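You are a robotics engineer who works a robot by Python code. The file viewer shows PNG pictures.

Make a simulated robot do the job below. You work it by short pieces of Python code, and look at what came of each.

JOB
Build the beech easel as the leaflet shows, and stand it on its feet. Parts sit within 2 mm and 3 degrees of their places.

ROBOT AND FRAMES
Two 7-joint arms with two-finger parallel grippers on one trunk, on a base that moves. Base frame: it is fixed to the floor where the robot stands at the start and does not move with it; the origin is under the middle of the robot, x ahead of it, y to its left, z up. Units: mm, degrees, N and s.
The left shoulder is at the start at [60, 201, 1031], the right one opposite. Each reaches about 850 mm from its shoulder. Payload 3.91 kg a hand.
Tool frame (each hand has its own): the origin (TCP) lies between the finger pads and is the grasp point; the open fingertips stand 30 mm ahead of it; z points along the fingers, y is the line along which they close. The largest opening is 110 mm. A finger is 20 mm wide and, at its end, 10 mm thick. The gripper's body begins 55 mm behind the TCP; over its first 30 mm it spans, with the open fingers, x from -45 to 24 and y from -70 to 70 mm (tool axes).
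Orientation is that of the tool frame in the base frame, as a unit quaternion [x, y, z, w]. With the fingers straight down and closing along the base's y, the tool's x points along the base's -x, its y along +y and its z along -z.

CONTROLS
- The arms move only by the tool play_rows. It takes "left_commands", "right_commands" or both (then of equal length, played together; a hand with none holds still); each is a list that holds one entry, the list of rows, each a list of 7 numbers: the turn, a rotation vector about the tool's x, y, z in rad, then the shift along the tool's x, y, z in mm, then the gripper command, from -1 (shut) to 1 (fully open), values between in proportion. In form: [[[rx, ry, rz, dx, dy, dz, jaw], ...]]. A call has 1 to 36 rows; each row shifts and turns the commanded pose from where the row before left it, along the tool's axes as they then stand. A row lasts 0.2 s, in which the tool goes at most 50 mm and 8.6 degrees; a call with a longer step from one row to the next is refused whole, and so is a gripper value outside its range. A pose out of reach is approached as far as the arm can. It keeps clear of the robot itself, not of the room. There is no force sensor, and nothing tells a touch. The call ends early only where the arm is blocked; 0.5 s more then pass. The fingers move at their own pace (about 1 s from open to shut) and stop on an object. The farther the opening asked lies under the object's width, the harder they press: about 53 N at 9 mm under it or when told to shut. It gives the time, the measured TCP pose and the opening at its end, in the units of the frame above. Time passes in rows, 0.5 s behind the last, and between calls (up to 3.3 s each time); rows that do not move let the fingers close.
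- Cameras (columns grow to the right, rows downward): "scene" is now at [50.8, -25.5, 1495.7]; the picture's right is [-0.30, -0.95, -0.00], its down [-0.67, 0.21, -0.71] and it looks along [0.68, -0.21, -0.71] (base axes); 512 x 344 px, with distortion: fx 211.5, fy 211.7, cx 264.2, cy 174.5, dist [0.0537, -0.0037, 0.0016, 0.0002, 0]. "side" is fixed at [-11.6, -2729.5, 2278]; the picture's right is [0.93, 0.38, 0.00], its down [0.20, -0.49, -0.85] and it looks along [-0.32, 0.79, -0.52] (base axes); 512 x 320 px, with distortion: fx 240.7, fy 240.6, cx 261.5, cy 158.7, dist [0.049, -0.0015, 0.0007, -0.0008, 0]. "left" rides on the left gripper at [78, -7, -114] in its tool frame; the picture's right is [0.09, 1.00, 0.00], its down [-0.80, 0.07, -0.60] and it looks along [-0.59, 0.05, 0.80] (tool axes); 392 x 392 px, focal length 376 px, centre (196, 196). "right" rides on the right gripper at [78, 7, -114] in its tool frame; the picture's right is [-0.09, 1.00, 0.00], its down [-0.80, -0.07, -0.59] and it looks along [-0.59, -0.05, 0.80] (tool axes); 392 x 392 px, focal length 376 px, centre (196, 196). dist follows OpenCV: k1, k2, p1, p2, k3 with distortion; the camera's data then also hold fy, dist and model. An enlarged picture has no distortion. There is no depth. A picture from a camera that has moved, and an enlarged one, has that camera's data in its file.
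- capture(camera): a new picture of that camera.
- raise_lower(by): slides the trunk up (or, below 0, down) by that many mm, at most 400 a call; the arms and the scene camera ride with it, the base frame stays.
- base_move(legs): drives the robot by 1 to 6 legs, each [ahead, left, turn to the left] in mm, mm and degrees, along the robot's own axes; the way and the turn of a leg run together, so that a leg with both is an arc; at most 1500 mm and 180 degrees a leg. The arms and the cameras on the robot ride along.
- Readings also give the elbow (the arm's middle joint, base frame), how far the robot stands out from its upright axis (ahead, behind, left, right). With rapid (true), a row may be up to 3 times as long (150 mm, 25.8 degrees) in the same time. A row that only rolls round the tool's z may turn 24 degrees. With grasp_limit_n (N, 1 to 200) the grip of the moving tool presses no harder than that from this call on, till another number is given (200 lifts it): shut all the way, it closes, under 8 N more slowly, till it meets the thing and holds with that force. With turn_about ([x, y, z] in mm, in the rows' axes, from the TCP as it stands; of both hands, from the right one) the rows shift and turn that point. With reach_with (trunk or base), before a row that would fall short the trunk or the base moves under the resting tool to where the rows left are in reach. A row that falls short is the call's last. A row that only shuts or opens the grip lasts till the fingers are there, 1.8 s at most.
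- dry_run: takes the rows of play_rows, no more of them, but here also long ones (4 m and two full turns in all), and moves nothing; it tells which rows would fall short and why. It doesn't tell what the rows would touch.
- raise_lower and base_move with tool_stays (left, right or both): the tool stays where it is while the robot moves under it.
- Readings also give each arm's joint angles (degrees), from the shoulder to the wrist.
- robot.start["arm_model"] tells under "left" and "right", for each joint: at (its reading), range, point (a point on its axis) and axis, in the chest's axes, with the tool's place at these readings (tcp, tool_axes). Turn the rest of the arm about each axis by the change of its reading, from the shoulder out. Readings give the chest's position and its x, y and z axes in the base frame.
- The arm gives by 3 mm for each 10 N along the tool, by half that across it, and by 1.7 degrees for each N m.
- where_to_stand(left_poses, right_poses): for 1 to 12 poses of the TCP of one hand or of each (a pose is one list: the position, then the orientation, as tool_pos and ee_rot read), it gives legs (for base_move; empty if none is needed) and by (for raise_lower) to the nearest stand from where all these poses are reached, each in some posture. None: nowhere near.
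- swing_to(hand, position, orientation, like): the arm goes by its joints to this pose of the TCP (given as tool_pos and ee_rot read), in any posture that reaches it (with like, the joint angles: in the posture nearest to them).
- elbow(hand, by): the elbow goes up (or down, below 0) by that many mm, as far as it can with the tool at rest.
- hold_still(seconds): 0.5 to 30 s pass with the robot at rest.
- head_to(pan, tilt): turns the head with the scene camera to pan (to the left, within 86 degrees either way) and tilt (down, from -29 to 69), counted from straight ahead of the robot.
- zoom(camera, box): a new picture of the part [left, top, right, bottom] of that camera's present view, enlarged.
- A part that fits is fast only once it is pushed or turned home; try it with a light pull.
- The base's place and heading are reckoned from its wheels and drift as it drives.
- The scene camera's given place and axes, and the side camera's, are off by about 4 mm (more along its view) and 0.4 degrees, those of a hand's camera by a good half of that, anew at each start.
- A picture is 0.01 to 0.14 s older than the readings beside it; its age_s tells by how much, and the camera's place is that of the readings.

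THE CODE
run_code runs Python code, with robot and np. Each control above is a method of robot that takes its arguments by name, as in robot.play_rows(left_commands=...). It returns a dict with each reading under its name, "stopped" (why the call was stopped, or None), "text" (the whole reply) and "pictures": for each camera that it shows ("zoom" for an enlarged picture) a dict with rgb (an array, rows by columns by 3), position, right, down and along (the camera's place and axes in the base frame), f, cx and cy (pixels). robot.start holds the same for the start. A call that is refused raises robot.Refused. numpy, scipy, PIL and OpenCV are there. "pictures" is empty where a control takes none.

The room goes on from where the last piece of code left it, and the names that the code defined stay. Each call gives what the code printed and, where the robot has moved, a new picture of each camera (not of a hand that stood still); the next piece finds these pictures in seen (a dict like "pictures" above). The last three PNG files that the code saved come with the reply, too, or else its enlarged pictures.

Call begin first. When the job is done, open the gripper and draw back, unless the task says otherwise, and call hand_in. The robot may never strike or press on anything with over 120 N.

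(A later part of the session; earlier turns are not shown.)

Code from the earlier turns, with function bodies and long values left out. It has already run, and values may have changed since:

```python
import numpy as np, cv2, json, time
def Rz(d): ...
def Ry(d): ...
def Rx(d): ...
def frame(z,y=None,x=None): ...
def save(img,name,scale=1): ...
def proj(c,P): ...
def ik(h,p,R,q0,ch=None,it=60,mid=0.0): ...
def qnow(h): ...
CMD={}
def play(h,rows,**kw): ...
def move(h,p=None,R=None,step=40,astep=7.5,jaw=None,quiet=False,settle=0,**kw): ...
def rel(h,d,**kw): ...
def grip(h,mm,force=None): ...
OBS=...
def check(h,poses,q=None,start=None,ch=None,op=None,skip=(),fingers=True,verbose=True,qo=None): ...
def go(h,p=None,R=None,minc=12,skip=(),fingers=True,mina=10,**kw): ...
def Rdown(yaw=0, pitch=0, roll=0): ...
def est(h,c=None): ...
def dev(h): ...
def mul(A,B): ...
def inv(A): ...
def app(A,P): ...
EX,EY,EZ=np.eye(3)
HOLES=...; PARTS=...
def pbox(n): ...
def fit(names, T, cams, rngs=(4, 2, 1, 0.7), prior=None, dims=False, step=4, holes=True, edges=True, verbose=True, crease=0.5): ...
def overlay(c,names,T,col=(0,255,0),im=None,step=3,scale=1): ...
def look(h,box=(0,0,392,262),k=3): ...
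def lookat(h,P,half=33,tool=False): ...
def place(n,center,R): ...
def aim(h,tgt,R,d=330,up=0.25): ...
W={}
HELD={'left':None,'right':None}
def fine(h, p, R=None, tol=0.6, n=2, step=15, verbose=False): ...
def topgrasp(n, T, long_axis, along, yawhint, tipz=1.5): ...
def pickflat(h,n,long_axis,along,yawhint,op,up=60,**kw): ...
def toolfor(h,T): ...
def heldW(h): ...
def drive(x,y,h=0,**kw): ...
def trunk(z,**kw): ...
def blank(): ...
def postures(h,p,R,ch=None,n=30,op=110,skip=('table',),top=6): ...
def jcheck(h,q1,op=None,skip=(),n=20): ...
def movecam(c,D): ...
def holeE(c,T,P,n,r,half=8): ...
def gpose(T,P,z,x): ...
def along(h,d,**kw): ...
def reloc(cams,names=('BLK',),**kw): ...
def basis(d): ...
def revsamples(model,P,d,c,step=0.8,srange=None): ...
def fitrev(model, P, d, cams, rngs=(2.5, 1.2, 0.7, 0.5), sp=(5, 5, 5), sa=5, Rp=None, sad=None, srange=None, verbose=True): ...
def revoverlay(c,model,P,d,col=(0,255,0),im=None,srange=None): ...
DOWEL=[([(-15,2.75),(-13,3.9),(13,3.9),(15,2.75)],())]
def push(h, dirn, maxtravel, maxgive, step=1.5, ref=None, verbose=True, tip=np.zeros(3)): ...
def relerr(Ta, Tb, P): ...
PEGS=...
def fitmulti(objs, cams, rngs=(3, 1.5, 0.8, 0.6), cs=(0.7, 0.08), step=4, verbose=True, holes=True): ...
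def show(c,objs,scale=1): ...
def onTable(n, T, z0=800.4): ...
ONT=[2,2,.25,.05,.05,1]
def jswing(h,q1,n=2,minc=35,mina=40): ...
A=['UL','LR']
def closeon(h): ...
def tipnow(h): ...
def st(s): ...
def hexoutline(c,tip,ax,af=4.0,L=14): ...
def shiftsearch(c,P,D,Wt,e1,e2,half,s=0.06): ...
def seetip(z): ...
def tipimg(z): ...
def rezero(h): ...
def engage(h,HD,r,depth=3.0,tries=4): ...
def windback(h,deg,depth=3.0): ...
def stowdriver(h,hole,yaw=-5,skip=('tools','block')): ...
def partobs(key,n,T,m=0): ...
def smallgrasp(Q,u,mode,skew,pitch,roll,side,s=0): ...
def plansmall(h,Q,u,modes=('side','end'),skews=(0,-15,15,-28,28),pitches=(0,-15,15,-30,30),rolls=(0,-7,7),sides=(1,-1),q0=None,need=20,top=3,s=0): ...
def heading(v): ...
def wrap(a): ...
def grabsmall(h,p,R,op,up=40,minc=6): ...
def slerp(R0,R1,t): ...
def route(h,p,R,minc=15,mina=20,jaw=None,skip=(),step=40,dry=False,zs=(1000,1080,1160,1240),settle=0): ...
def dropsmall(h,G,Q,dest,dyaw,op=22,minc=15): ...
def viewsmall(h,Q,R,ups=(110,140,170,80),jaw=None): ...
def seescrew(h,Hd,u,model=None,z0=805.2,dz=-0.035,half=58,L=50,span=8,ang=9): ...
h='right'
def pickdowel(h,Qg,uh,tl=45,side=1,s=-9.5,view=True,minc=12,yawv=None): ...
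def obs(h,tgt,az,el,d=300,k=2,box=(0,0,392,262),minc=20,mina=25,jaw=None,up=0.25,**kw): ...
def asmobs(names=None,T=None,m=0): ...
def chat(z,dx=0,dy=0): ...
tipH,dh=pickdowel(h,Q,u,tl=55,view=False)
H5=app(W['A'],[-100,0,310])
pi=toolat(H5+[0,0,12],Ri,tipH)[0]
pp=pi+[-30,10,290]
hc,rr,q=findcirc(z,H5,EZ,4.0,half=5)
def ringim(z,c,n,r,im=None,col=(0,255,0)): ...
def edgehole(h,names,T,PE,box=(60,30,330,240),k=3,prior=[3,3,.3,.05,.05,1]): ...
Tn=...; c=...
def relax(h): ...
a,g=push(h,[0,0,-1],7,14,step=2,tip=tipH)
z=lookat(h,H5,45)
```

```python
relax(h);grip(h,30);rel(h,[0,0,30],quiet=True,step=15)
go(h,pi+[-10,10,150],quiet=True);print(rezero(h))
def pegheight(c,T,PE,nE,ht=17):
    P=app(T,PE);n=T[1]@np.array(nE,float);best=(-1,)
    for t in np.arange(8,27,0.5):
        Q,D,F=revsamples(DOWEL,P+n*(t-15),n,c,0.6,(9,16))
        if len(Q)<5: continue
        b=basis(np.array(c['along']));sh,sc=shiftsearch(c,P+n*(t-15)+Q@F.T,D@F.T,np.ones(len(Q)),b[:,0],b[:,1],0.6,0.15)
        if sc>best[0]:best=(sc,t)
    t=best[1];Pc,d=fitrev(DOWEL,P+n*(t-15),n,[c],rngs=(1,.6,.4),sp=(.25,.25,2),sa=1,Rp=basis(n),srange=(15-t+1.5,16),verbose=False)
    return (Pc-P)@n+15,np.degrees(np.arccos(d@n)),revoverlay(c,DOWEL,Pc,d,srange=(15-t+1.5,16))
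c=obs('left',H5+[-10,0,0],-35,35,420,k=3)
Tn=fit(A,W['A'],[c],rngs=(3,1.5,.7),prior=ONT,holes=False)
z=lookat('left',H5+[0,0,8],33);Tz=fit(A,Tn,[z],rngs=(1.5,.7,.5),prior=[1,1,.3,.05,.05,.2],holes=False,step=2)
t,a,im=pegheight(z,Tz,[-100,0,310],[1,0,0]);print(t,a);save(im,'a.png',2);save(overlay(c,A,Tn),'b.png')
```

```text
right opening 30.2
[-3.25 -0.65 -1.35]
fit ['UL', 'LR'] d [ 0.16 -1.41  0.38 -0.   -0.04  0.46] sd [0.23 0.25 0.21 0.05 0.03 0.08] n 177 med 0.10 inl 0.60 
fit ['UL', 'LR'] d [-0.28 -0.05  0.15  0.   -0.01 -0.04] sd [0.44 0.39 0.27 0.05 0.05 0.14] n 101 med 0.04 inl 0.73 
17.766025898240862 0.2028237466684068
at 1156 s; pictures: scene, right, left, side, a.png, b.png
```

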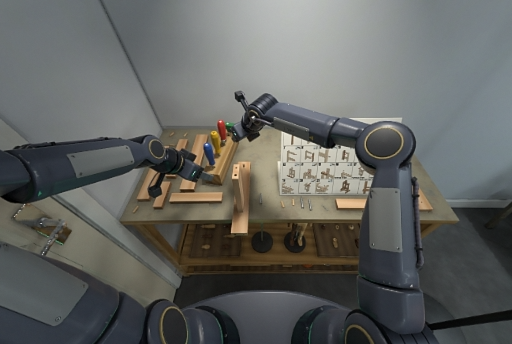

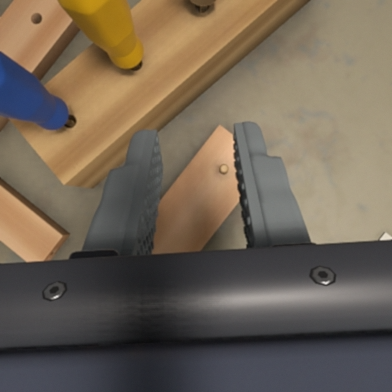

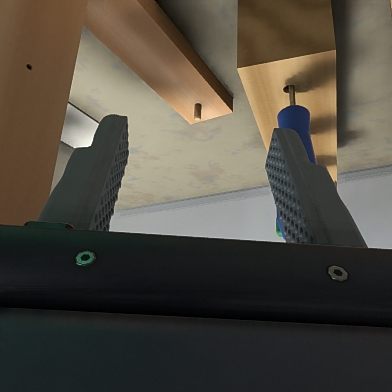

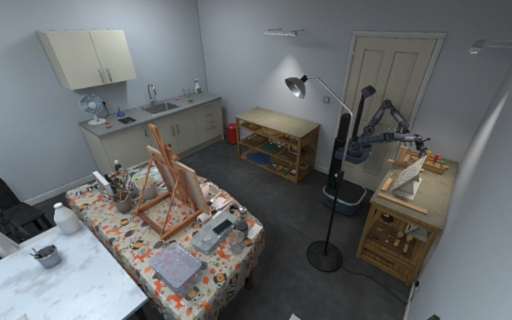

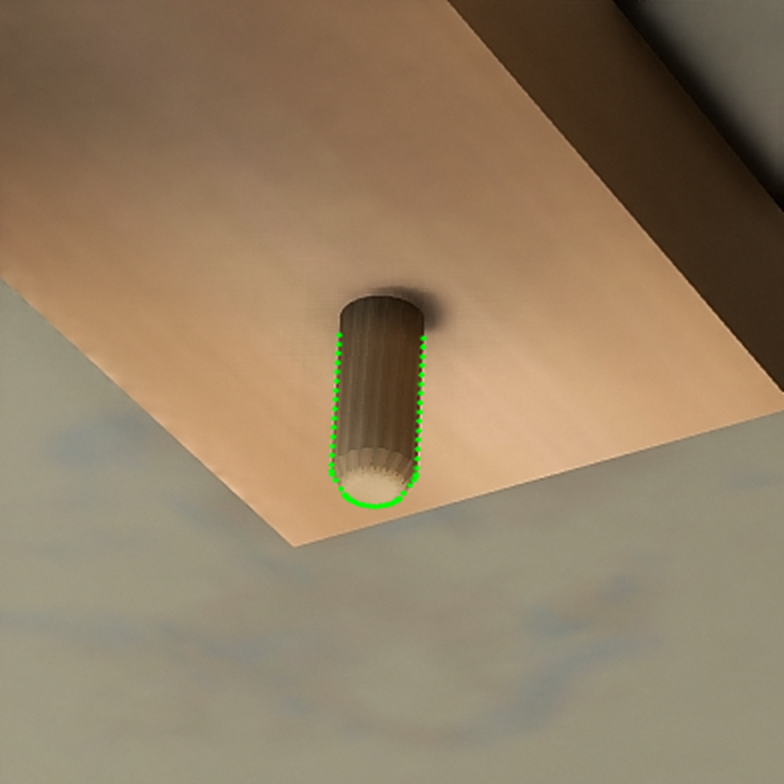

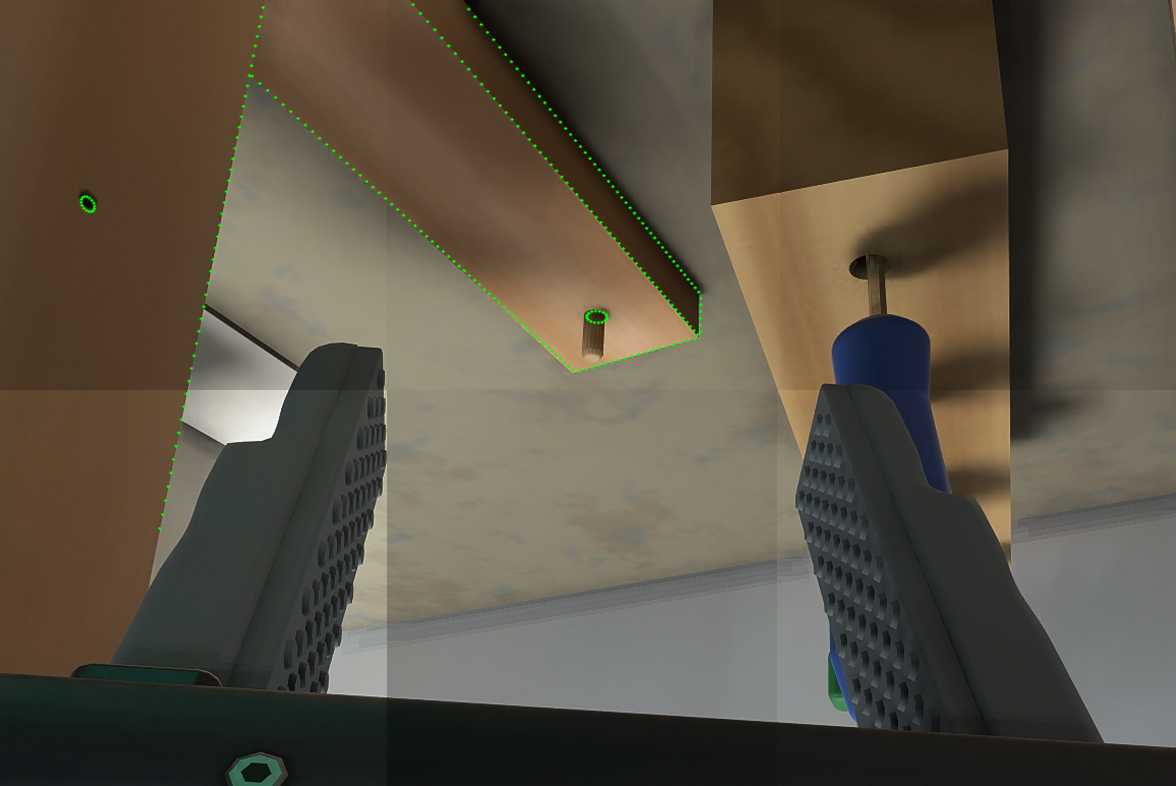

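```python
src='''
def relax(h):
    p,R=est(h);move(h,p,slerp(CMD[h][1],R,0.7),quiet=True,settle=1)
def edgehole(h,names,T,PE,box=(60,30,330,240),k=3,prior=[3,3,.3,.05,.05,1]):
    c=look(h,box,k);Tn=fit(names,T,[c],rngs=(3,1.5,.7,.5),prior=prior,holes=False,step=2,crease=0.3);return app(Tn,PE),Tn,c
def ringim(z,c,n,r,im=None,col=(0,255,0)):
    im=z['rgb'].copy() if im is None else im;F=basis(n);t=np.linspace(0,2*np.pi,30,endpoint=False)
    for u_ in proj(z,c+r*(np.outer(np.cos(t),F[:,0])+np.outer(np.sin(t),F[:,1])))-.5: cv2.circle(im,tuple((u_*16).astype(int).tolist()),12,col,-1,cv2.LINE_AA,4)
    return im
def pegheight(c,T,PE,nE,ht=17):
    P=app(T,PE);n=T[1]@np.array(nE,float);best=(-1,)
    for t in np.arange(8,27,0.5):
        Q,D,F=revsamples(DOWEL,P+n*(t-15),n,c,0.6,(9,16))
        if len(Q)<5: continue
        b=basis(np.array(c['along']));sh,sc=shiftsearch(c,P+n*(t-15)+Q@F.T,D@F.T,np.ones(len(Q)),b[:,0],b[:,1],0.6,0.15)
        if sc>best[0]:best=(sc,t)
    t=best[1];Pc,d=fitrev(DOWEL,P+n*(t-15),n,[c],rngs=(1,.6,.4),sp=(.25,.25,2),sa=1,Rp=basis(n),srange=(15-t+1.5,16),verbose=False)
    return (Pc-P)@n+15,np.degrees(np.arccos(d@n)),revoverlay(c,DOWEL,Pc,d,srange=(15-t+1.5,16))
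def reach(h,p,R,ch=None,op=60,skip=('table',),top=2,n=14):
    print(h,np.round(p));return postures(h,np.array(p,float),R,ch,n=n,op=op,skip=skip,top=top)
'''
open('/workdir/lib40.py','w').write(src);exec(src)
print(HOLES['UL'],HOLES['LR'],HOLES['UR'],HOLES['TR'],PARTS['TR'],W['TR'],sep='\n')
HOLES['UL']=[x for x in HOLES['UL'] if not (x[0][2]==310)];PEGS['UL']=[((-100,0,310),(1,0,0),17.4)]
go('left',[470,300,1150],Rdown(-60,0),quiet=True)
go('right',pp,quiet=True)
for cz,dx,dy in ((1100,90,40),(1140,90,40),(1140,110,40)):
    ch=chat(cz,dx,dy);print('---',cz,dx,dy)
    reach('right',H5+[0,0,200-25+40],Rdown(90),ch);reach('right',H5+[0,0,47],Rdown(45),ch,op=0,skip=('a_UL',))
    reach('left',[583,290,832],Rdown(-90),ch);reach('left',[500,130,1200],Rdown(-90),ch);reach('right',[500,55,1180],frame(EY,x=EZ),ch)
```

```text
[((-120, 0, 125), (-1, 0, 0), 5.35), ((-100, 0, 310), (1, 0, 0), 3.75), ((-110, -28, 50), (0, -1, 0), 3.85)]
[((-100, 0, 95), (-1, 0, 0), 3.85), ((100, 0, 95), (1, 0, 0), 3.85), ((-100, 0, 125), (-1, 0, 0), 2.7), ((100, 0, 125), (1, 0, 0), 2.7), ((0, -10, 110), (0, -1, 0), 1.45)]
[((120, 0, 125), (1, 0, 0), 5.35), ((100, 0, 125), (-1, 0, 0), 3.4), ((100, 0, 95), (-1, 0, 0), 3.75), ((100, 0, 310), (-1, 0, 0), 3.75), ((110, -28, 50), (0, -1, 0), 3.85)]
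[]
[[-100, -10, 290], [100, 10, 330]]
(array([272.3 , 291.27, 810.4 ]), array([[ 0.,  0.,  1.],
       [ 1., -0., -0.],
       [-0.,  1.,  0.]]))
--- 1100 90 40
right [ 739.  111. 1035.]
[-34.  65. -16.  44.  -3.  80. -64.] margin 35 clear 64 tools:f elbow [ 464.  -26. 1293.]
[-32.  65. -11.  44.  -8.  81. -61.] margin 34 clear 64 tools:f elbow [ 469.  -36. 1292.]
right [739. 111. 867.]
[-21.  77.   6.  51. -28.  63.  -8.] margin 41 clear 30 tools:51 elbow [ 518.  -58. 1214.]
[-39.  82. -41.  51.  26.  63. -31.] margin 36 clear 30 tools:51 elbow [ 469.   45. 1215.]
left [583 290 832]
[ 14.  46.   8. 109. 127. -33. 129.] margin 37 clear 8 UR:f elbow [ 451.  398. 1298.]
[  6.  46.  -2. 109. -42.  29. -59.] margin 43 clear 8 UR:f elbow [ 455.  367. 1311.]
left [ 500  130 1200]
[-55.  13. -20.  95. -12.  85. -52.] margin 30 clear 150 a_LR:f elbow [ 254.  321. 1430.]
[-25.  12.  17.  95. -19.  87. -45.] margin 28 clear 150 a_LR:f elbow [ 279.  349. 1420.]
right [ 500   55 1180]
[  46.   29.   60.  125. -114.  -50. -132.] margin 27 clear 151 a_LR:f elbow [ 321. -350. 1339.]
[ -15.   17.  -13.  125.  -99.  -76. -140.] margin 27 clear 151 a_LR:f elbow [ 306. -225. 1413.]
--- 1140 90 40
right [ 739.  111. 1035.]
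[-19.  68.  22.  48. -38.  80. -49.] margin 35 clear 64 tools:f elbow [ 506.  -88. 1296.]
[-19.  67.  20.  48. -37.  79. -50.] margin 36 clear 64 tools:f elbow [ 504.  -86. 1298.]
right [739. 111. 867.]
[-14.  82.  18.  50. -43.  63.  -2.] margin 36 clear 30 tools:51 elbow [ 534.  -78. 1213.]
[-25.  81.  -7.  50. -14.  58. -14.] margin 37 clear 30 tools:51 elbow [ 513.  -26. 1238.]
left [583 290 832]
[  1.  53. -10. 107. -34.  21. -65.] margin 45 clear 8 UR:f elbow [ 482.  338. 1329.]
[ 14.  53.   6. 107. 122. -29. 134.] margin 38 clear 8 UR:f elbow [ 474.  394. 1310.]
left [ 500  130 1200]
[-55.  14. -21. 101. -12.  78. -52.] margin 37 clear 150 a_LR:f elbow [ 258.  316. 1471.]
[-21.  13.  19. 101. -20.  80. -44.] margin 35 clear 149 a_LR:f elbow [ 286.  351. 1458.]
right [ 500   55 1180]
[  44.   35.   54.  127. -115.  -48. -139.] margin 25 clear 151 a_LR:f elbow [ 349. -359. 1355.]
[  24.   26.   29.  127. -106.  -62. -145.] margin 25 clear 151 a_LR:f elbow [ 344. -299. 1406.]
--- 1140 110 40
right [ 739.  111. 1035.]
[-19.  64.  22.  55. -38.  77. -46.] margin 38 clear 65 tools:f elbow [ 519.  -99. 1311.]
[-19.  64.  21.  55. -38.  77. -47.] margin 38 clear 64 tools:f elbow [ 518.  -98. 1311.]
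right [739. 111. 867.]
[-14.  79.  19.  57. -44.  60.   2.] margin 39 clear 30 tools:51 elbow [ 552.  -86. 1226.]
[-26.  78.  -7.  57. -15.  54. -12.] margin 40 clear 30 tools:51 elbow [ 528.  -28. 1255.]
left [583 290 832]
[ -2.  52. -14. 111. -32.  17. -66.] margin 41 clear 8 UR:f elbow [ 500.  327. 1336.]
[ 13.  51.   4. 111. -61.  26. -43.] margin 41 clear 8 UR:f elbow [ 490.  391. 1317.]
left [ 500  130 1200]
[-56.  11. -19. 104. -13.  78. -49.] margin 37 clear 150 a_LR:f elbow [ 269.  329. 1470.]
[-19.  11.  22. 104. -19.  80. -42.] margin 35 clear 144 leftwall:85 elbow [ 294.  358. 1459.]
right [ 500   55 1180]
[  45.   33.   55.  130. -113.  -48. -142.] margin 22 clear 148 shoulders elbow [ 357. -358. 1363.]
[   7.   21.    9.  130. -101.  -69. -149.] margin 22 clear 148 shoulders elbow [ 351. -261. 1431.]
at 1159 s; pictures: scene, right, left, side
```

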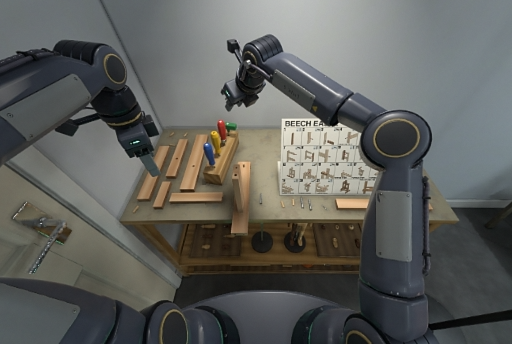

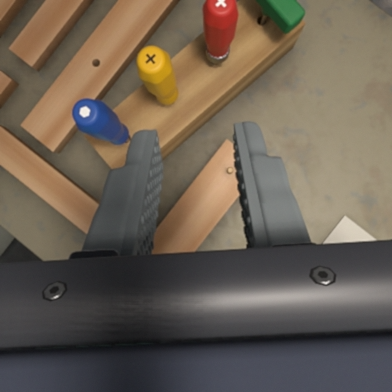

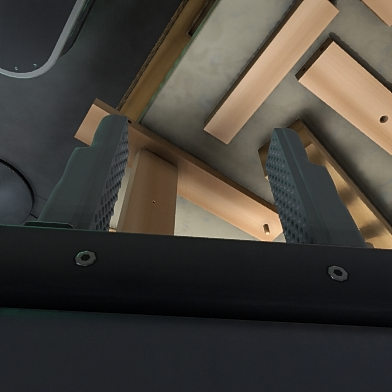

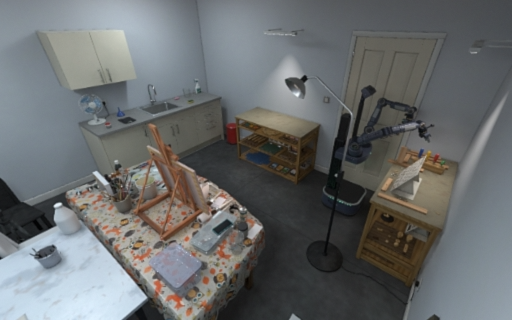

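```python
h='right'
W['TR']=place('TR',app(W['TR'],pbox('TR').mean(0)),W['TR'][1]@Ry(180))
HOLES['TR']=[((-100,0,310),(-1,0,0),3.85),((100,0,310),(1,0,0),3.85),((0,-10,310),(0,-1,0),1.45)]
q,e=ik(h,np.array([530,-10,1170.]),Rdown(45),[-20,30,20,85,-30,80,-10]);print(q,e)
jswing(h,q,n=3)
trunk(1120);drive(165,63,0)
c=obs('left',[640,200,830],-30,70,420,jaw=60)
D=reloc([c],('BLK','UL','TR'),span=10,ang=1,st=1.5);c=movecam(c,D)
(Ta,Tt),cs=fitmulti([(A,W['A'],ONT),('TR',W['TR'],ONT)],[c]);save(show(cs[0],[(A,Ta),('BLK',W['BLK']),('TR',Tt)]),'a.png')
```

```text
[-22.48  33.32  18.76  65.99 -25.58  95.1   -5.21] 0.003525245050077149
jswing (129.64273549586667, 'a_LR:f') arm 43 zmin 1163
swing right err [-0.16  0.71 -0.13] [-0.06 -0.13  0.17] J [-17.6  45.9  33.1  56.1  78.6  -9.1   1.4] elbow [ 349.84 -195.24 1303.1 ]
swing right err [ 0.47 -0.53 -1.58] [-0.21  0.04 -0.06] J [-19.7  39.8  27.2  61.   25.6  42.4  -1.9] elbow [ 322.84 -200.15 1323.6 ]
swing right err [-0.58 -0.49 -0.56] [0.12 0.02 0.24] J [-23.1  33.   17.7  66.6 -25.   94.5  -5.6] elbow [ 288.94 -209.66 1349.8 ]
chest [65.2, 6.5, 1118.4] None
base [167.28  61.5   -0.24] None [527.0, 287.0, 397.0, 309.0]
search 0.0 [-1.   0.5  0. ]
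fit ['BLK'] d [ 0.72 -0.76 -0.71 -0.01 -0.03 -0.04] sd [0.15 0.11 0.39 0.05 0.04 0.05] n 112 med 0.06 inl 0.95 
reloc: turn 0.04 shift at landmark [0.28 0.26 0.  ] base [167.56  61.32  -0.2 ]
  obj ['UL', 'LR'] d [ 0.21  1.1  -0.05 -0.03  0.    0.17] n 381 med 0.10 inl 0.72
  obj ['TR'] d [-0.4   0.37 -0.01  0.   -0.    0.39] n 68 med 0.03 inl 0.99
  cams [[0.02, -0.18, 0.53, 0.04, -0.01, -0.01]]
at 1169 s; pictures: scene, right, left, side, a.png
```

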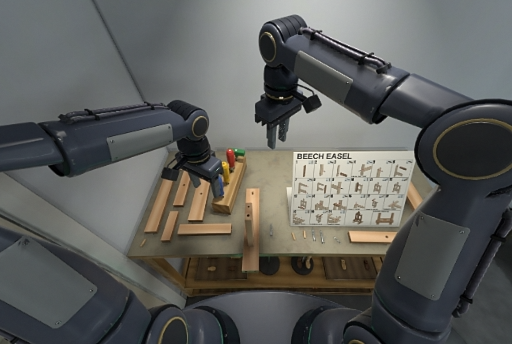

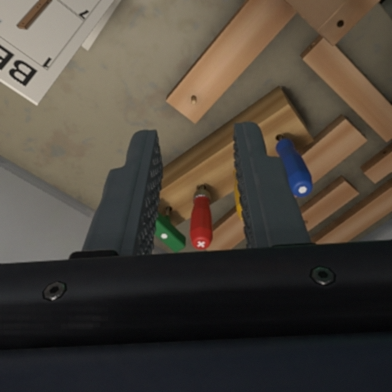

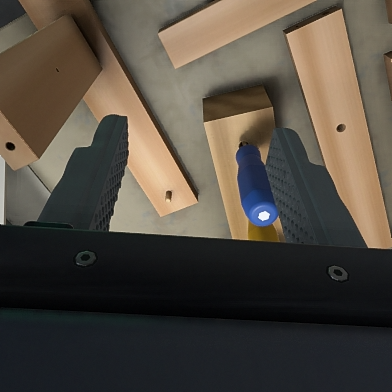

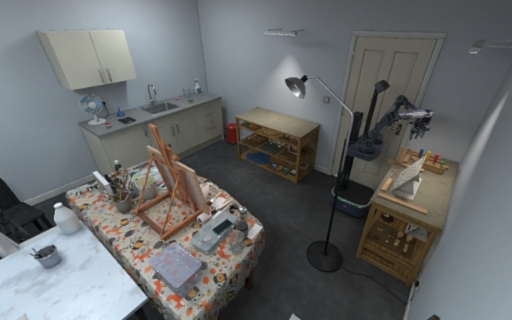

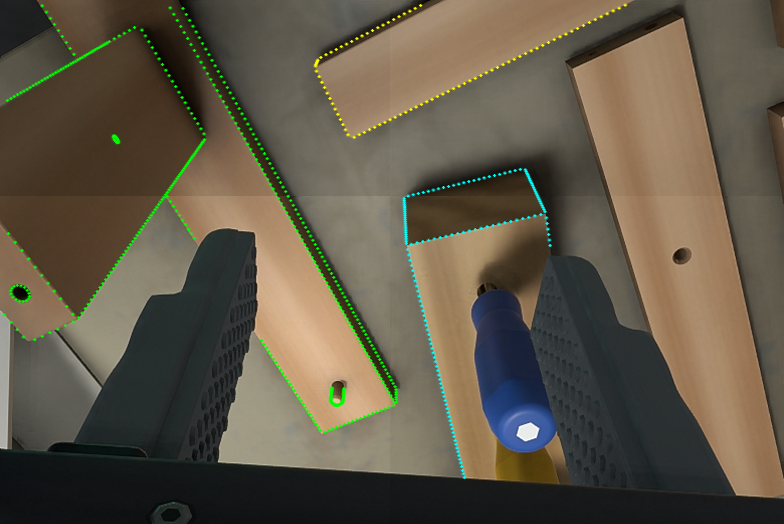

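```python
W['A']=W['UL']=W['LR']=onTable(A,Ta);W['TR']=onTable('TR',Tt);asmobs(A,W['A']);H5=app(W['A'],[-100,0,310])
R=Rdown(-90,0);route('left',aim('left',[583,290,815],R,330,0.3),R,jaw=54,settle=1,minc=25);print(qnow('left'))
src='''
def presspeg(h,P,R,give=15,skip=(),up=40,travel=8):
    # P: top of the peg
    route(h,P+[0,0,30+up],R,jaw=0,minc=15,skip=skip,settle=2);rezero(h)
    fine(h,P+[0,0,30+5],R);z0=est(h)[0][2]
    a,g=push(h,[0,0,-1],travel+5,give,step=2.5);print('tip now',est(h)[0][2]-30-P[2])
    rel(h,[0,0,g+10],step=8,quiet=True);rel(h,[0,0,50],step=25,quiet=True)
'''
open('/workdir/lib41.py','w').write(src);exec(src)
presspeg('right',H5+[0,0,17.7],Rdown(45),give=17,skip=('a_UL',))
z=lookat('right',H5+[0,0,8],50);Tz=fit(A,W['A'],[z],rngs=(1.5,.7,.5),prior=[1,1,.3,.05,.05,.2],holes=False,step=2)
t,a,im=pegheight(z,Tz,[-100,0,310],[1,0,0]);print(t,a);save(im,'a.png')
```

```text
[ 26.8  22.1  27.8 110.9 -37.5  55.3 -66.9]
cmd/went/give/side/ang: 2.5 2.3 0.2 0.2 0.2 | 5.0 3.0 2.0 1.6 0.3 | 7.5 4.2 3.3 0.8 0.3 | 10.0 6.5 3.5 0.9 0.3 | 12.5 5.9 6.6 1.1 0.3 | 15.0 5.4 9.6 1.2 0.4 | 17.5 5.6 11.9 1.1 0.5 | 20.0 5.9 14.1 2.1 0.4 | 22.5 6.5 16.0 2.5 0.5 | 25.0 5.9 19.1 1.9 0.4
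tip now 0.21190651246763537
fit ['UL', 'LR'] d [ 0.46  0.11  0.05  0.   -0.01  0.01] sd [0.2  0.45 0.29 0.05 0.05 0.17] n 24 med 0.02 inl 1.00 
13.12406223599733 0.41315619810085186
at 1184 s; pictures: scene, right, left, side, a.png
```

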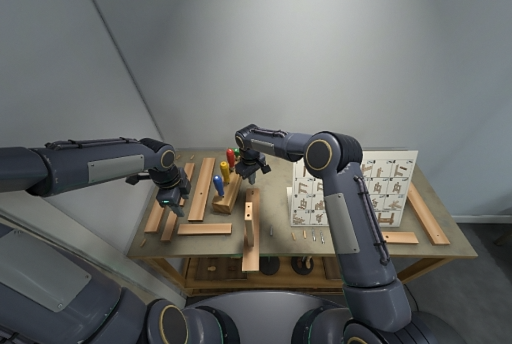

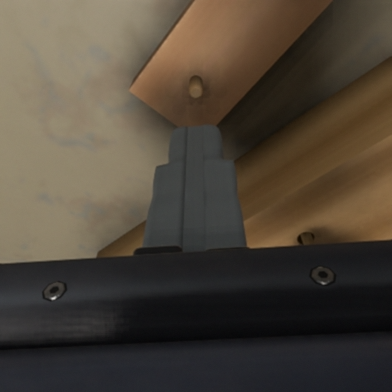

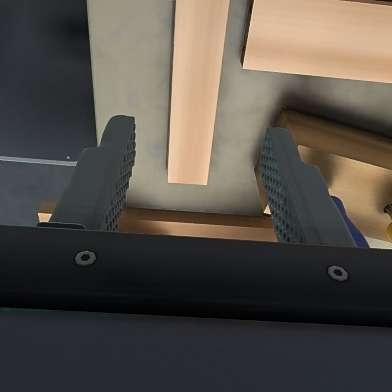

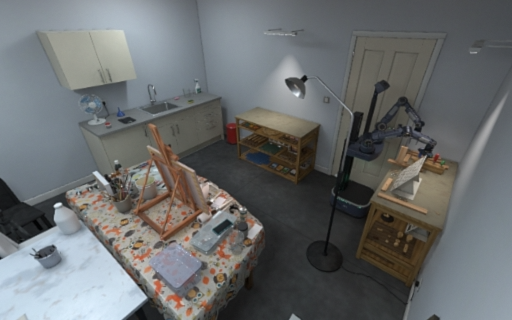

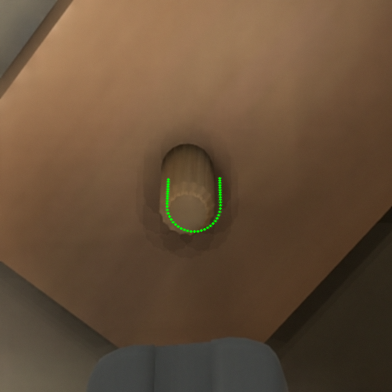

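```python
PEGS['UL']=[((-100,0,310),(1,0,0),17.0)]
go('right',[700,60,1120],quiet=True);go('right',[560,-110,1200],quiet=True)
c=look('left',(0,0,392,262),3)
W['TR']=onTable('TR',fit('TR',W['TR'],[c],rngs=(3,1.5,.7),prior=ONT));save(overlay(c,'TR',W['TR']),'a.png')
del OBS['TR']
p,R=topgrasp('TR',W['TR'],0,3,-90);print(p);check('left',[(p+[0,0,60],R),(p,R)],op=54,skip=('table',))
print(pickflat('left','TR',0,3,-90,54))
rel('left',[0,0,15],step=6,quiet=True);go('left',CMD['left'][0]+[-20,0,120],quiet=True,minc=5)
```

```text
fit ['TR'] d [-1.2  -0.59 -0.21  0.    0.    0.04] sd [0.04 0.2  0.23 0.05 0.05 0.05] n 91 med 0.06 inl 0.97 
[580.71 286.99 831.5 ]
chk [581. 287. 892.] ikerr 0.0 clear 42 UR:f arm 279 [ 19.  40.  18. 114. -55.  40. -48.]
chk [581. 287. 832.] ikerr 0.0 clear 11 UR:f arm 279 [ 18.  49.  12. 112. -63.  32. -41.]
left cmd [579.17 288.35 831.95] err [ 2.38 -1.42 -0.03] ang [-0.32  0.08 -0.11] open 54.5
left opening 39.2
dev (array([ 2.2 , -1.76, -0.24]), array([ 0.04,  0.13, -0.15]))
39.2
at 1196 s; pictures: scene, right, left, side, a.png
```

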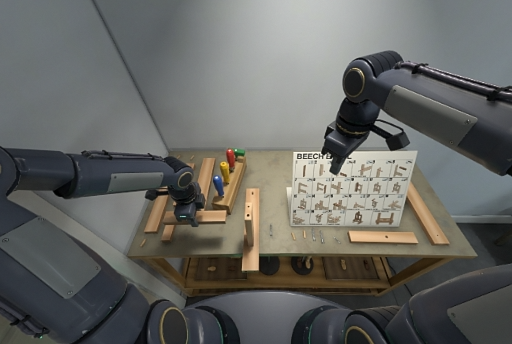

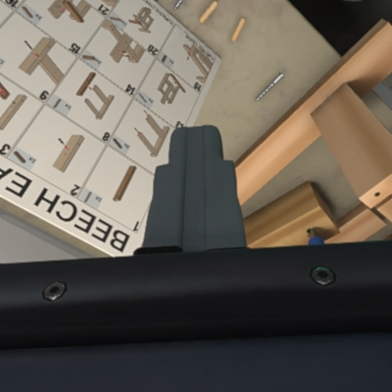

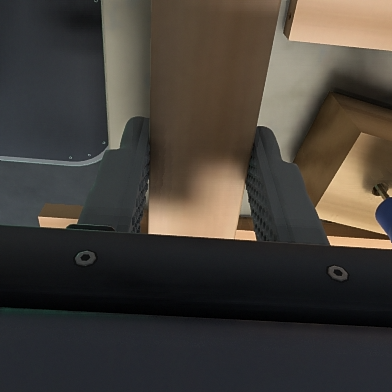

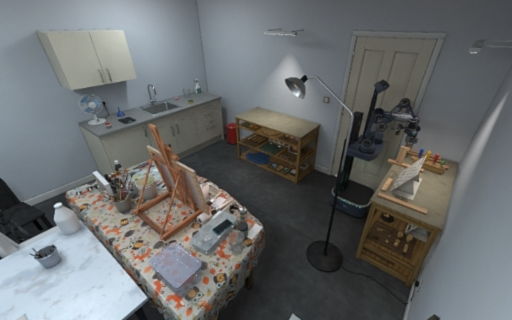

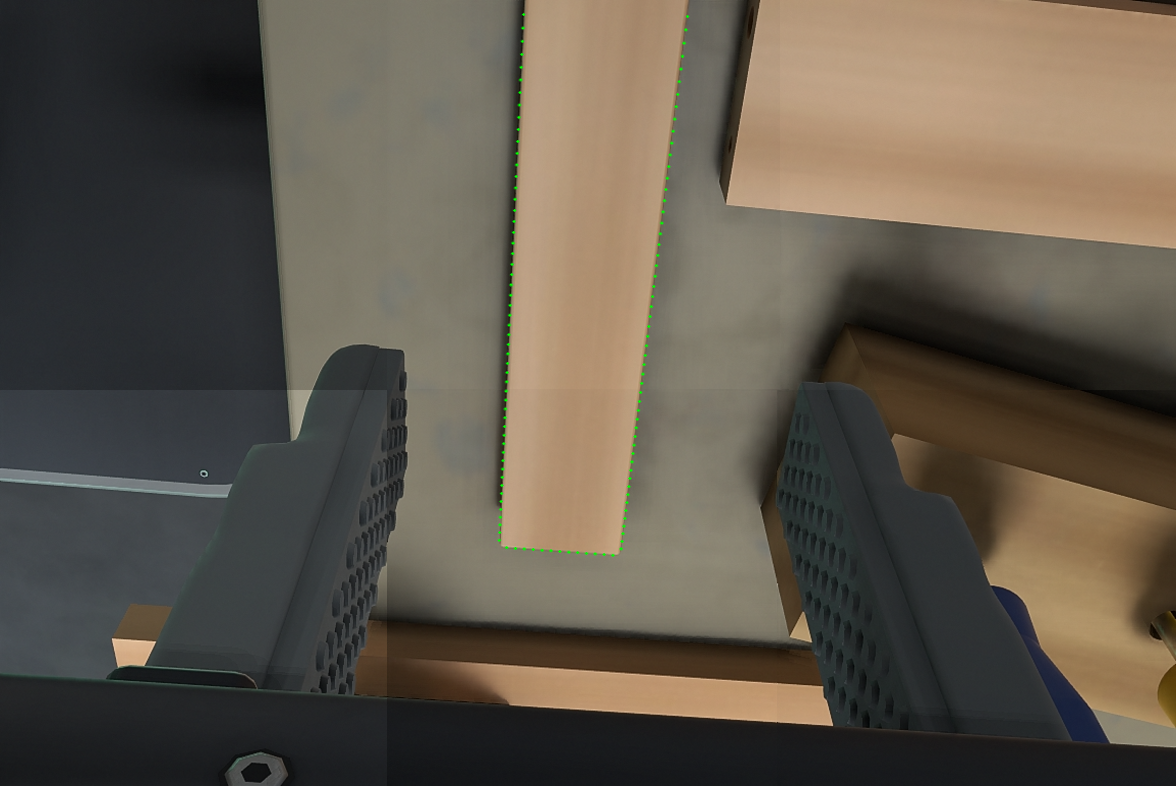

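```python
go('left',[545,290,1190],quiet=True);go('left',[545,200,1190],quiet=True,settle=1);rezero('left')
T=heldW('left');G=gpose(T,[100-25,0,310],-EX,EY);print(G)
pre=G[0]-G[1][:,2]*130
q,e=ik('right',pre,G[1],[40,45,65,120,57,33,50]);print(q,e,jcheck('right',q))
check('right',[(G[0],G[1])],q=q,start=(pre,G[1]),op=56)
Rf=Rdown(90);check('right',[(pre,G[1]),([640,30,1300],Rdown(0,0,0)@Rx(0)),(H5+[0,0,300],Rf),(H5+[0,0,175+25],Rf)],q=q,start=(pre,G[1]),op=40)
```

```text
(array([ 545.93,  127.96, 1169.29]), array([[-0.,  1., -0.],
       [-0.,  0.,  1.],
       [ 1.,  0.,  0.]]))
[ 55.85  38.17  62.04 118.39  48.4   53.48  55.82] 0.007533935251280548 ((114.00067176560498, 'a_LR:f'), 39.77435462410103, np.float64(1122.5041229987823))
chk [ 546.  128. 1169.] ikerr 0.0 clear 109 a_LR:45 arm 7 [ 35.  51.  64. 119.  59.  28.  48.]
chk [ 546.   -2. 1169.] ikerr 0.0 clear 158 a_LR:f arm 76 [ 56.  38.  62. 118.  48.  53.  56.]
chk [ 640.   30. 1300.] ikerr 0.1 clear 158 leaf:14 arm 68 [-19.  39.  38.  49. -38. 112.  42.]
chk [ 739.  113. 1120.] ikerr 0.0 clear 113 tools:f arm 82 [-17.  66.  45.  41. -55.  98. -46.]
chk [ 739.  113. 1020.] ikerr 0.0 clear 64 tools:f arm 88 [-11.  70.  44.  52. -57.  86. -41.]
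at 1200 s; pictures: scene, left, side
```

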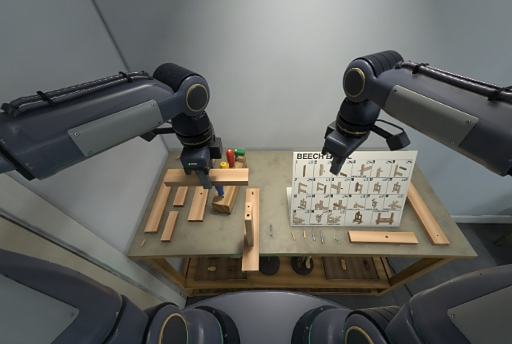

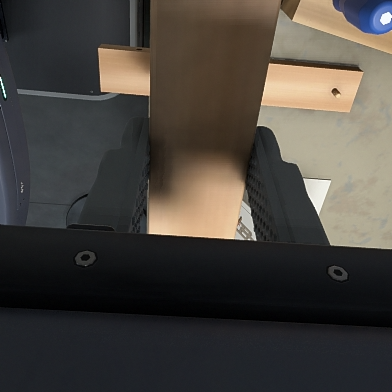

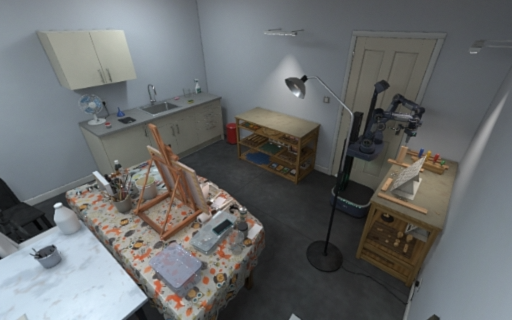

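```python
h='right';pre=G[0]-G[1][:,2]*170
q,e=ik(h,pre,G[1],[56,38,62,118,48,53,56]);jswing(h,q,n=2)
go(h,G[0]-G[1][:,2]*75+[0,0,-8],G[1],jaw=58,quiet=True,settle=2);rezero(h)
c=look(h,(0,0,392,262),3);T0=heldW('left')
T1=fit('TR',T0,[c],rngs=(3,1.5,.7,.5),prior=[2,2,2,.7,.7,.7],step=2);print(relerr(T1,T0,[100,0,310]))
fit('TR',T1,[c],rngs=(1.5,.7,.5),prior=[1,1,1,.3,.3,.3],step=2,dims=True)
z=lookat(h,app(T1,[100,0,310]),60);print(holeE(z,T1,[100,0,310],[1,0,0],4))
save(overlay(c,'TR',T1),'a.png');save(overlay(z,'TR',T1),'b.png',2)
```

```text
jswing (134.9556629412877, 'a_LR:f') arm 69 zmin 1123
swing right err [ 0.34 -1.33  0.07] [-0.08  0.07  0.04] J [ 24.3  21.4  34.7 105.4  13.7  73.8  17.8] elbow [ 336.35 -296.09 1395.9 ]
swing right err [ 0.86 -2.06 -0.02] [-0.06  0.2  -0.05] J [ 60.9  34.7  60.  116.3  46.5  62.2  56.7] elbow [ 317.42 -390.83 1319.8 ]
fit ['TR'] d [ 0.91 -0.83  0.57 -0.11  0.06  0.17] sd [0.03 0.22 0.07 0.03 0.19 0.02] n 220 med 0.04 inl 0.97 
(array([ 1.21, -0.83,  0.76]), array([-0.11,  0.06,  0.17]))
fit ['TR'] d [-0.01  0.01 -0.02  0.06 -0.02 -0.01] sd [0.04 0.94 0.27 0.06 0.16 0.02] n 213 med 0.04 inl 0.97 dims [199.88  19.83  40.11]
(array([100.  ,   0.56, 309.91]), np.float64(3.76), 0.94)
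at 1205 s; pictures: scene, right, side, a.png, b.png
```

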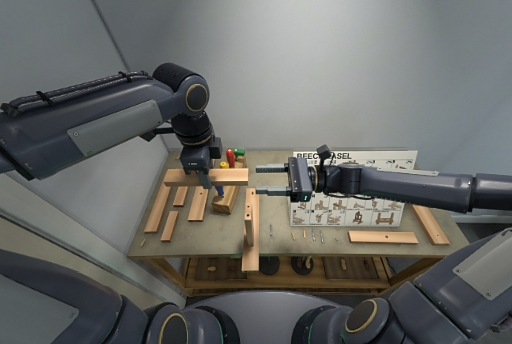

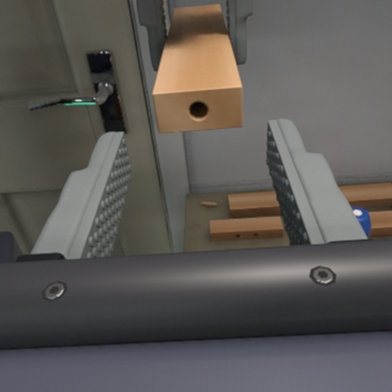

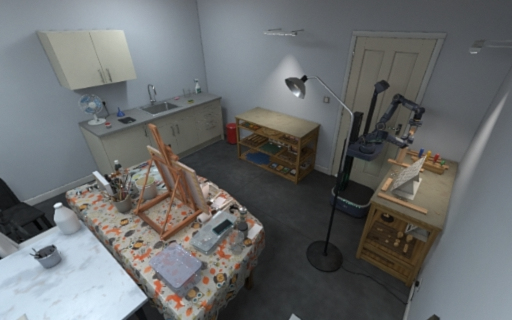

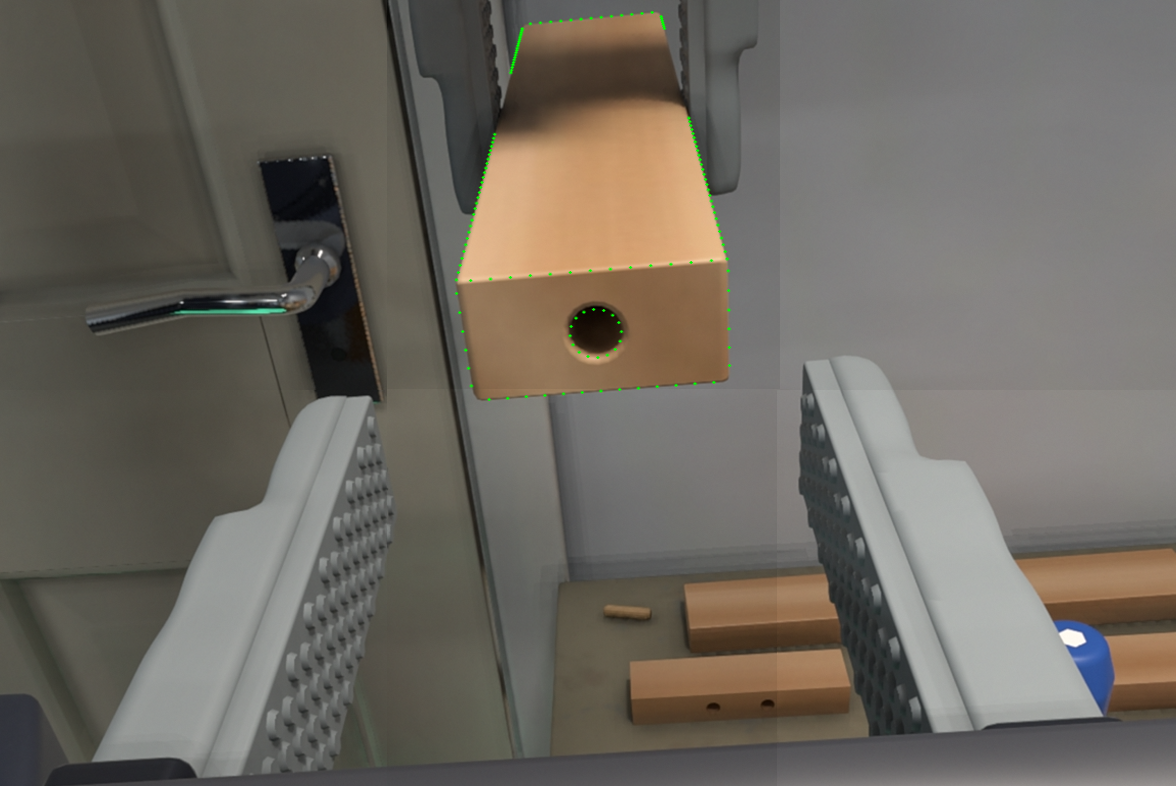

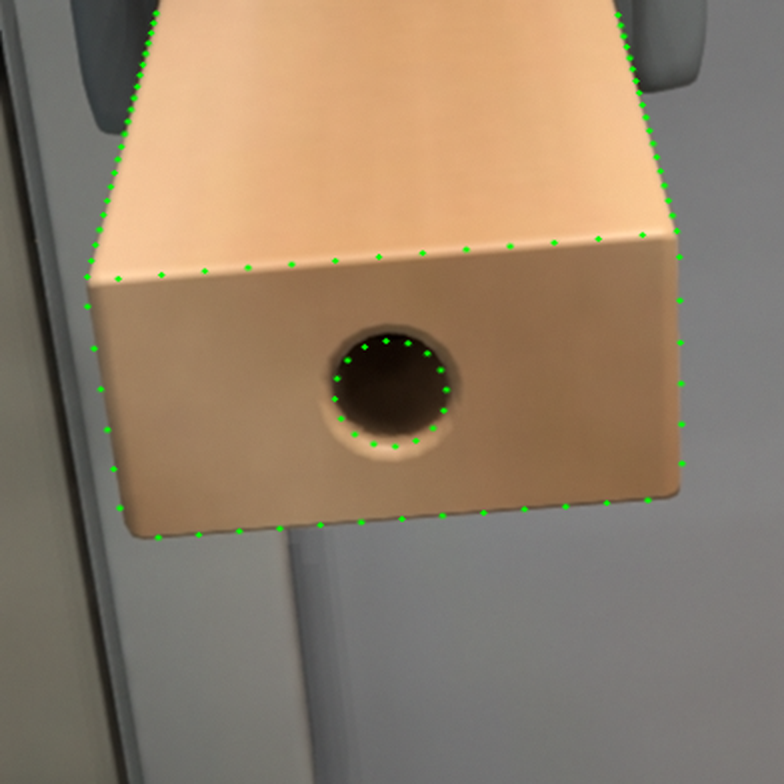

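```python
HOLES['TR']=[((-100,0,310),(-1,0,0),4.8),((100,0,310),(1,0,0),4.8),((0,-10,310),(0,-1,0),1.45)]
HELD['left']=('TR',mul(inv(est('left')),T1))
G=gpose(T1,[100-28,0,310],-EX,EY)
_go=go
p,R=G
fine(h,p-R[:,2]*66,R,verbose=True)
along(h,66,step=12,settle=1)
w=grip(h,0);play(h,[[0,0,0,0,0,0,-1]]);print('dev',dev(h),dev('left'))
HELD[h]=('TR',mul(inv(est(h)),heldW('left')));print(HELD[h])
if 36<w<42:
    grip('left',60);HELD['left']=None;along('left',-60,step=20,quiet=True)
    go('left',CMD['left'][0]+[-20,120,0],quiet=True)
c=look(h,(60,0,330,200),3);T0=heldW(h)
T1=fit('TR',T0,[c],rngs=(2,1,.6),prior=[1,1,1,.7,.7,.7],step=2);save(overlay(c,'TR',T1),'a.png');print(mul(inv(c['tool']),T1))
```

```text
fine err [ 0.18  0.81 -0.15] [-0.25 -0.04 -0.11]
right cmd [ 548.18  130.31 1169.21] err [-1.14  1.61  0.21] ang [ 0.01 -0.24 -0.09] open 57.7
right opening 39.7
dev (array([-1.64,  0.66, -0.24]), array([-0.03, -0.09, -0.24])) (array([ 0.2 ,  0.07, -0.07]), array([-0.05,  0.13, -0.29]))
('TR', (array([  1.25, 310.1 ,  71.91]), array([[-0.,  1.,  0.],
       [ 0.,  0., -1.],
       [-1., -0., -0.]])))
left opening 60.1
fit ['TR'] d [-0.29 -0.25 -1.09  0.04  0.21 -0.14] sd [0.03 0.54 0.1  0.1  0.26 0.03] n 156 med 0.01 inl 1.00 
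(array([ -0.89, 309.89,  71.01]), array([[-0.01,  1.  ,  0.  ],
       [ 0.  ,  0.  , -1.  ],
       [-1.  , -0.01, -0.  ]]))
at 1213 s; pictures: scene, right, left, side, a.png
```

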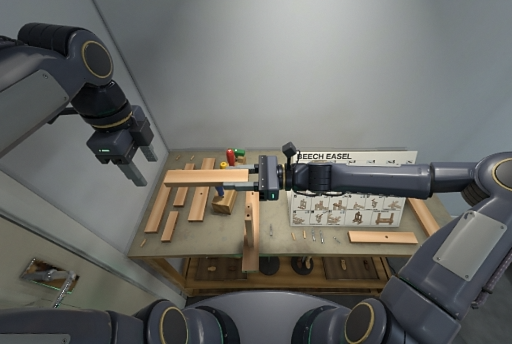

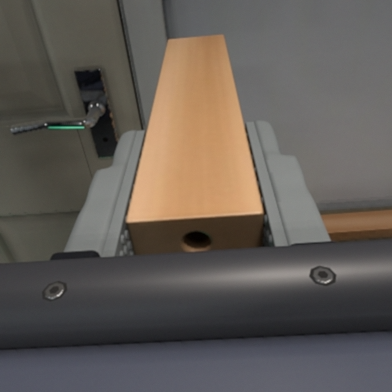

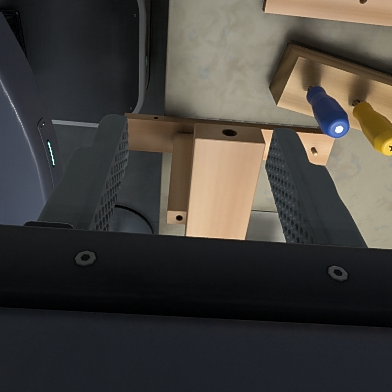

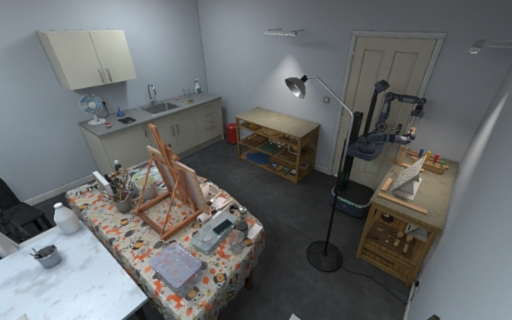

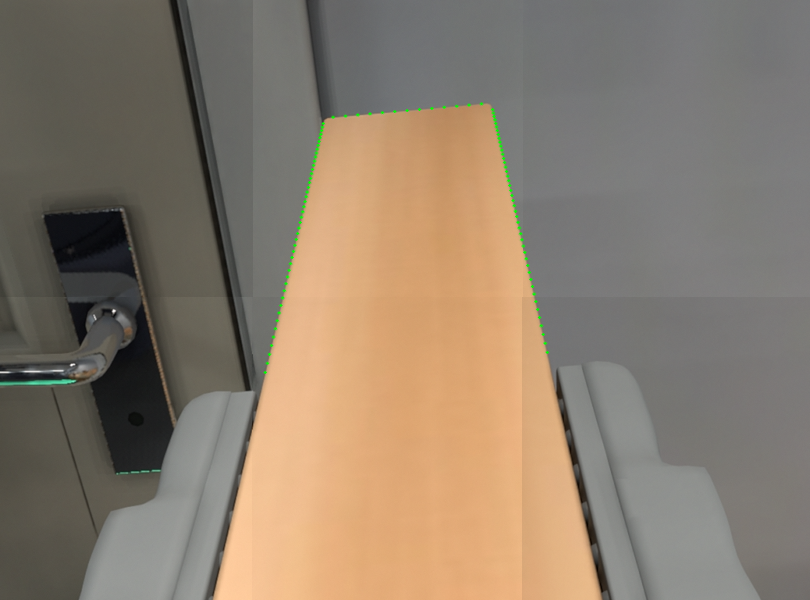

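```python
c=look(h,(60,0,330,262),3);T1=fit('TR',heldW(h),[c],rngs=(2,1,.6),prior=[1,1,1,.7,.7,.7],step=2)
HELD[h]=('TR',mul(inv(c['tool']),T1));print(HELD[h][1])
go('left',[470,340,1220],quiet=True)
pg,Rg=toolfor(h,W['A']);print(pg,Rg)
R0=CMD[h][1]
path=[([620,50,1230],slerp(R0,Rg,.5)),([715,80,1200],Rg),(pg+[0,0,120],Rg),(pg+[0,0,26],Rg)]
o=check(h,path,op=40)
if min(x[1][0] for x in o)>20:
    for p,R in path: go(h,p,R,quiet=True,step=30)
    fine(h,pg+[0,0,23],Rg,verbose=True)
```

```text
fit ['TR'] d [-0.29 -0.31 -0.99  0.01  0.2  -0.14] sd [0.03 0.2  0.09 0.04 0.24 0.03] n 186 med 0.01 inl 1.00 
(array([ -0.7 , 309.9 ,  70.94]), array([[-0.,  1.,  0.],
       [ 0.,  0., -1.],
       [-1., -0., -0.]]))
[739.1  112.88 991.27] [[ 0. -1. -0.]
 [-1. -0.  0.]
 [-0.  0. -1.]]
chk [ 620.   50. 1230.] ikerr 2.7 clear 104 a_LR:held arm 42 [  5.  58.  56.  52.   0. 112.  33.]
chk [ 715.   80. 1200.] ikerr 30.2 clear 44 a_LR:held arm 186 [-36.  52. -11.  41.  -8.  97. -63.]
chk [ 739.  113. 1111.] ikerr 0.0 clear 66 tools:held arm 232 [-35.  60. -11.  43.  -8.  87. -61.]
chk [ 739.  113. 1017.] ikerr 0.0 clear 26 a_UL:held arm 233 [-33.  64. -11.  53.  -8.  73. -61.]
Traceback (most recent call last):
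  File "code143", line 9, in <module>
    for p,R in path: go(h,p,R,quiet=True,step=30)
                     ~~^^^^^^^^^^^^^^^^^^^^^^^^^^
Halt: go right to [ 620.   50. 1230.] refused: ikerr 2.7 clear (104.1731514081615, 'a_LR:held') arm 42 q [  5.  58.  56.  52.   0. 112.  33.]
at 1214 s; pictures: scene, left, side, 1804_zoom.png, 1805_zoom.png, 1806_zoom.png
```

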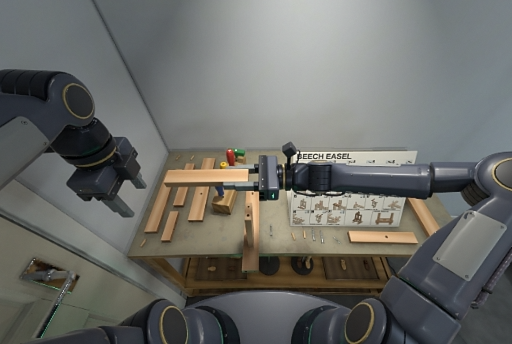

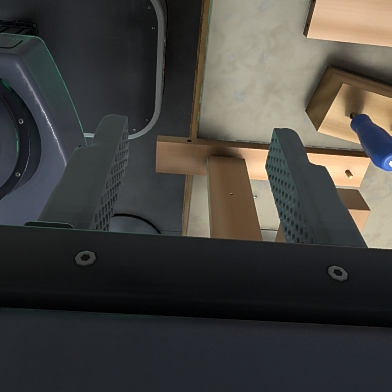

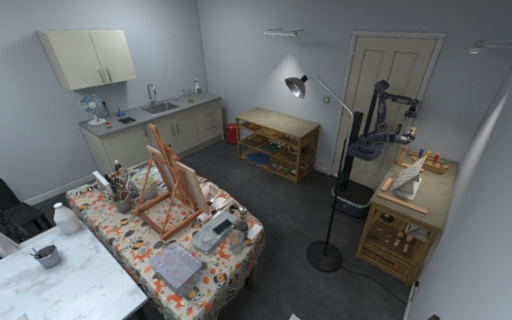

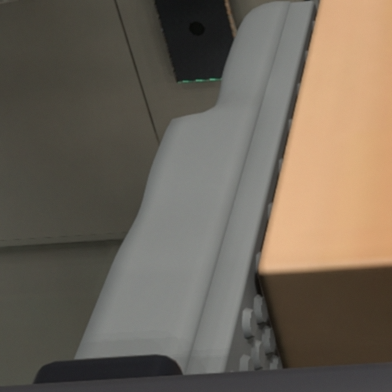

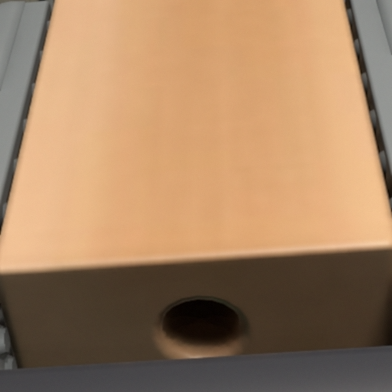

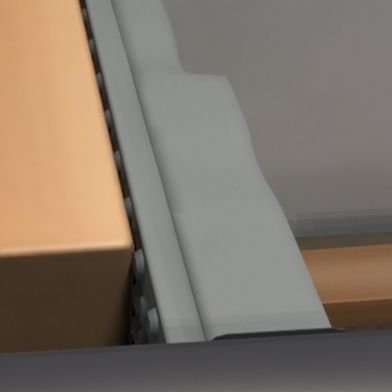

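```python
f=lambda s,t: Rz(180*t)@Rx(-90*s)@R0
path=[([580,10,1190],f(.45,.1)),([630,0,1185],f(.9,.4)),([660,20,1170],f(1,.7)),([710,70,1150],Rg),(pg+[0,0,120],Rg),(pg+[0,0,26],Rg)]
o=check(h,path,op=40)
if min(x[1][0] for x in o)>20 and max(x[0] for x in o)<1:
    for p,R in path: go(h,p,R,quiet=True,step=30)
    fine(h,pg+[0,0,23],Rg,verbose=True)
blank()
```

```text
chk [ 580.   10. 1190.] ikerr 0.2 clear 51 a_LR:held arm 61 [18. 26. 39. 91. 15. 74. 88.]
chk [ 630.    0. 1185.] ikerr 0.0 clear 25 a_LR:held arm 231 [ -4.  37.  38.  72. -30.  96.  61.]
chk [ 660.   20. 1170.] ikerr 0.3 clear 49 leaf:held arm 264 [ -3.  43.  47.  71. -44.  93.  13.]
chk [ 710.   70. 1150.] ikerr 0.0 clear 50 leaf:held arm 257 [ -9.  57.  52.  54. -55.  99. -42.]
chk [ 739.  113. 1111.] ikerr 0.0 clear 66 tools:held arm 250 [-15.  67.  49.  43. -58.  98. -44.]
chk [ 739.  113. 1017.] ikerr 0.0 clear 26 a_UL:held arm 254 [ -9.  71.  47.  53. -60.  86. -40.]
right cmd [ 710.   70. 1150.] err [-2.56  3.47  1.65] ang [-0.13 -0.18 -0.16] open 39.7
fine err [0.02 0.55 0.62] [-0.18 -0.11  0.2 ]
at 1227 s; pictures: scene, right, side
```

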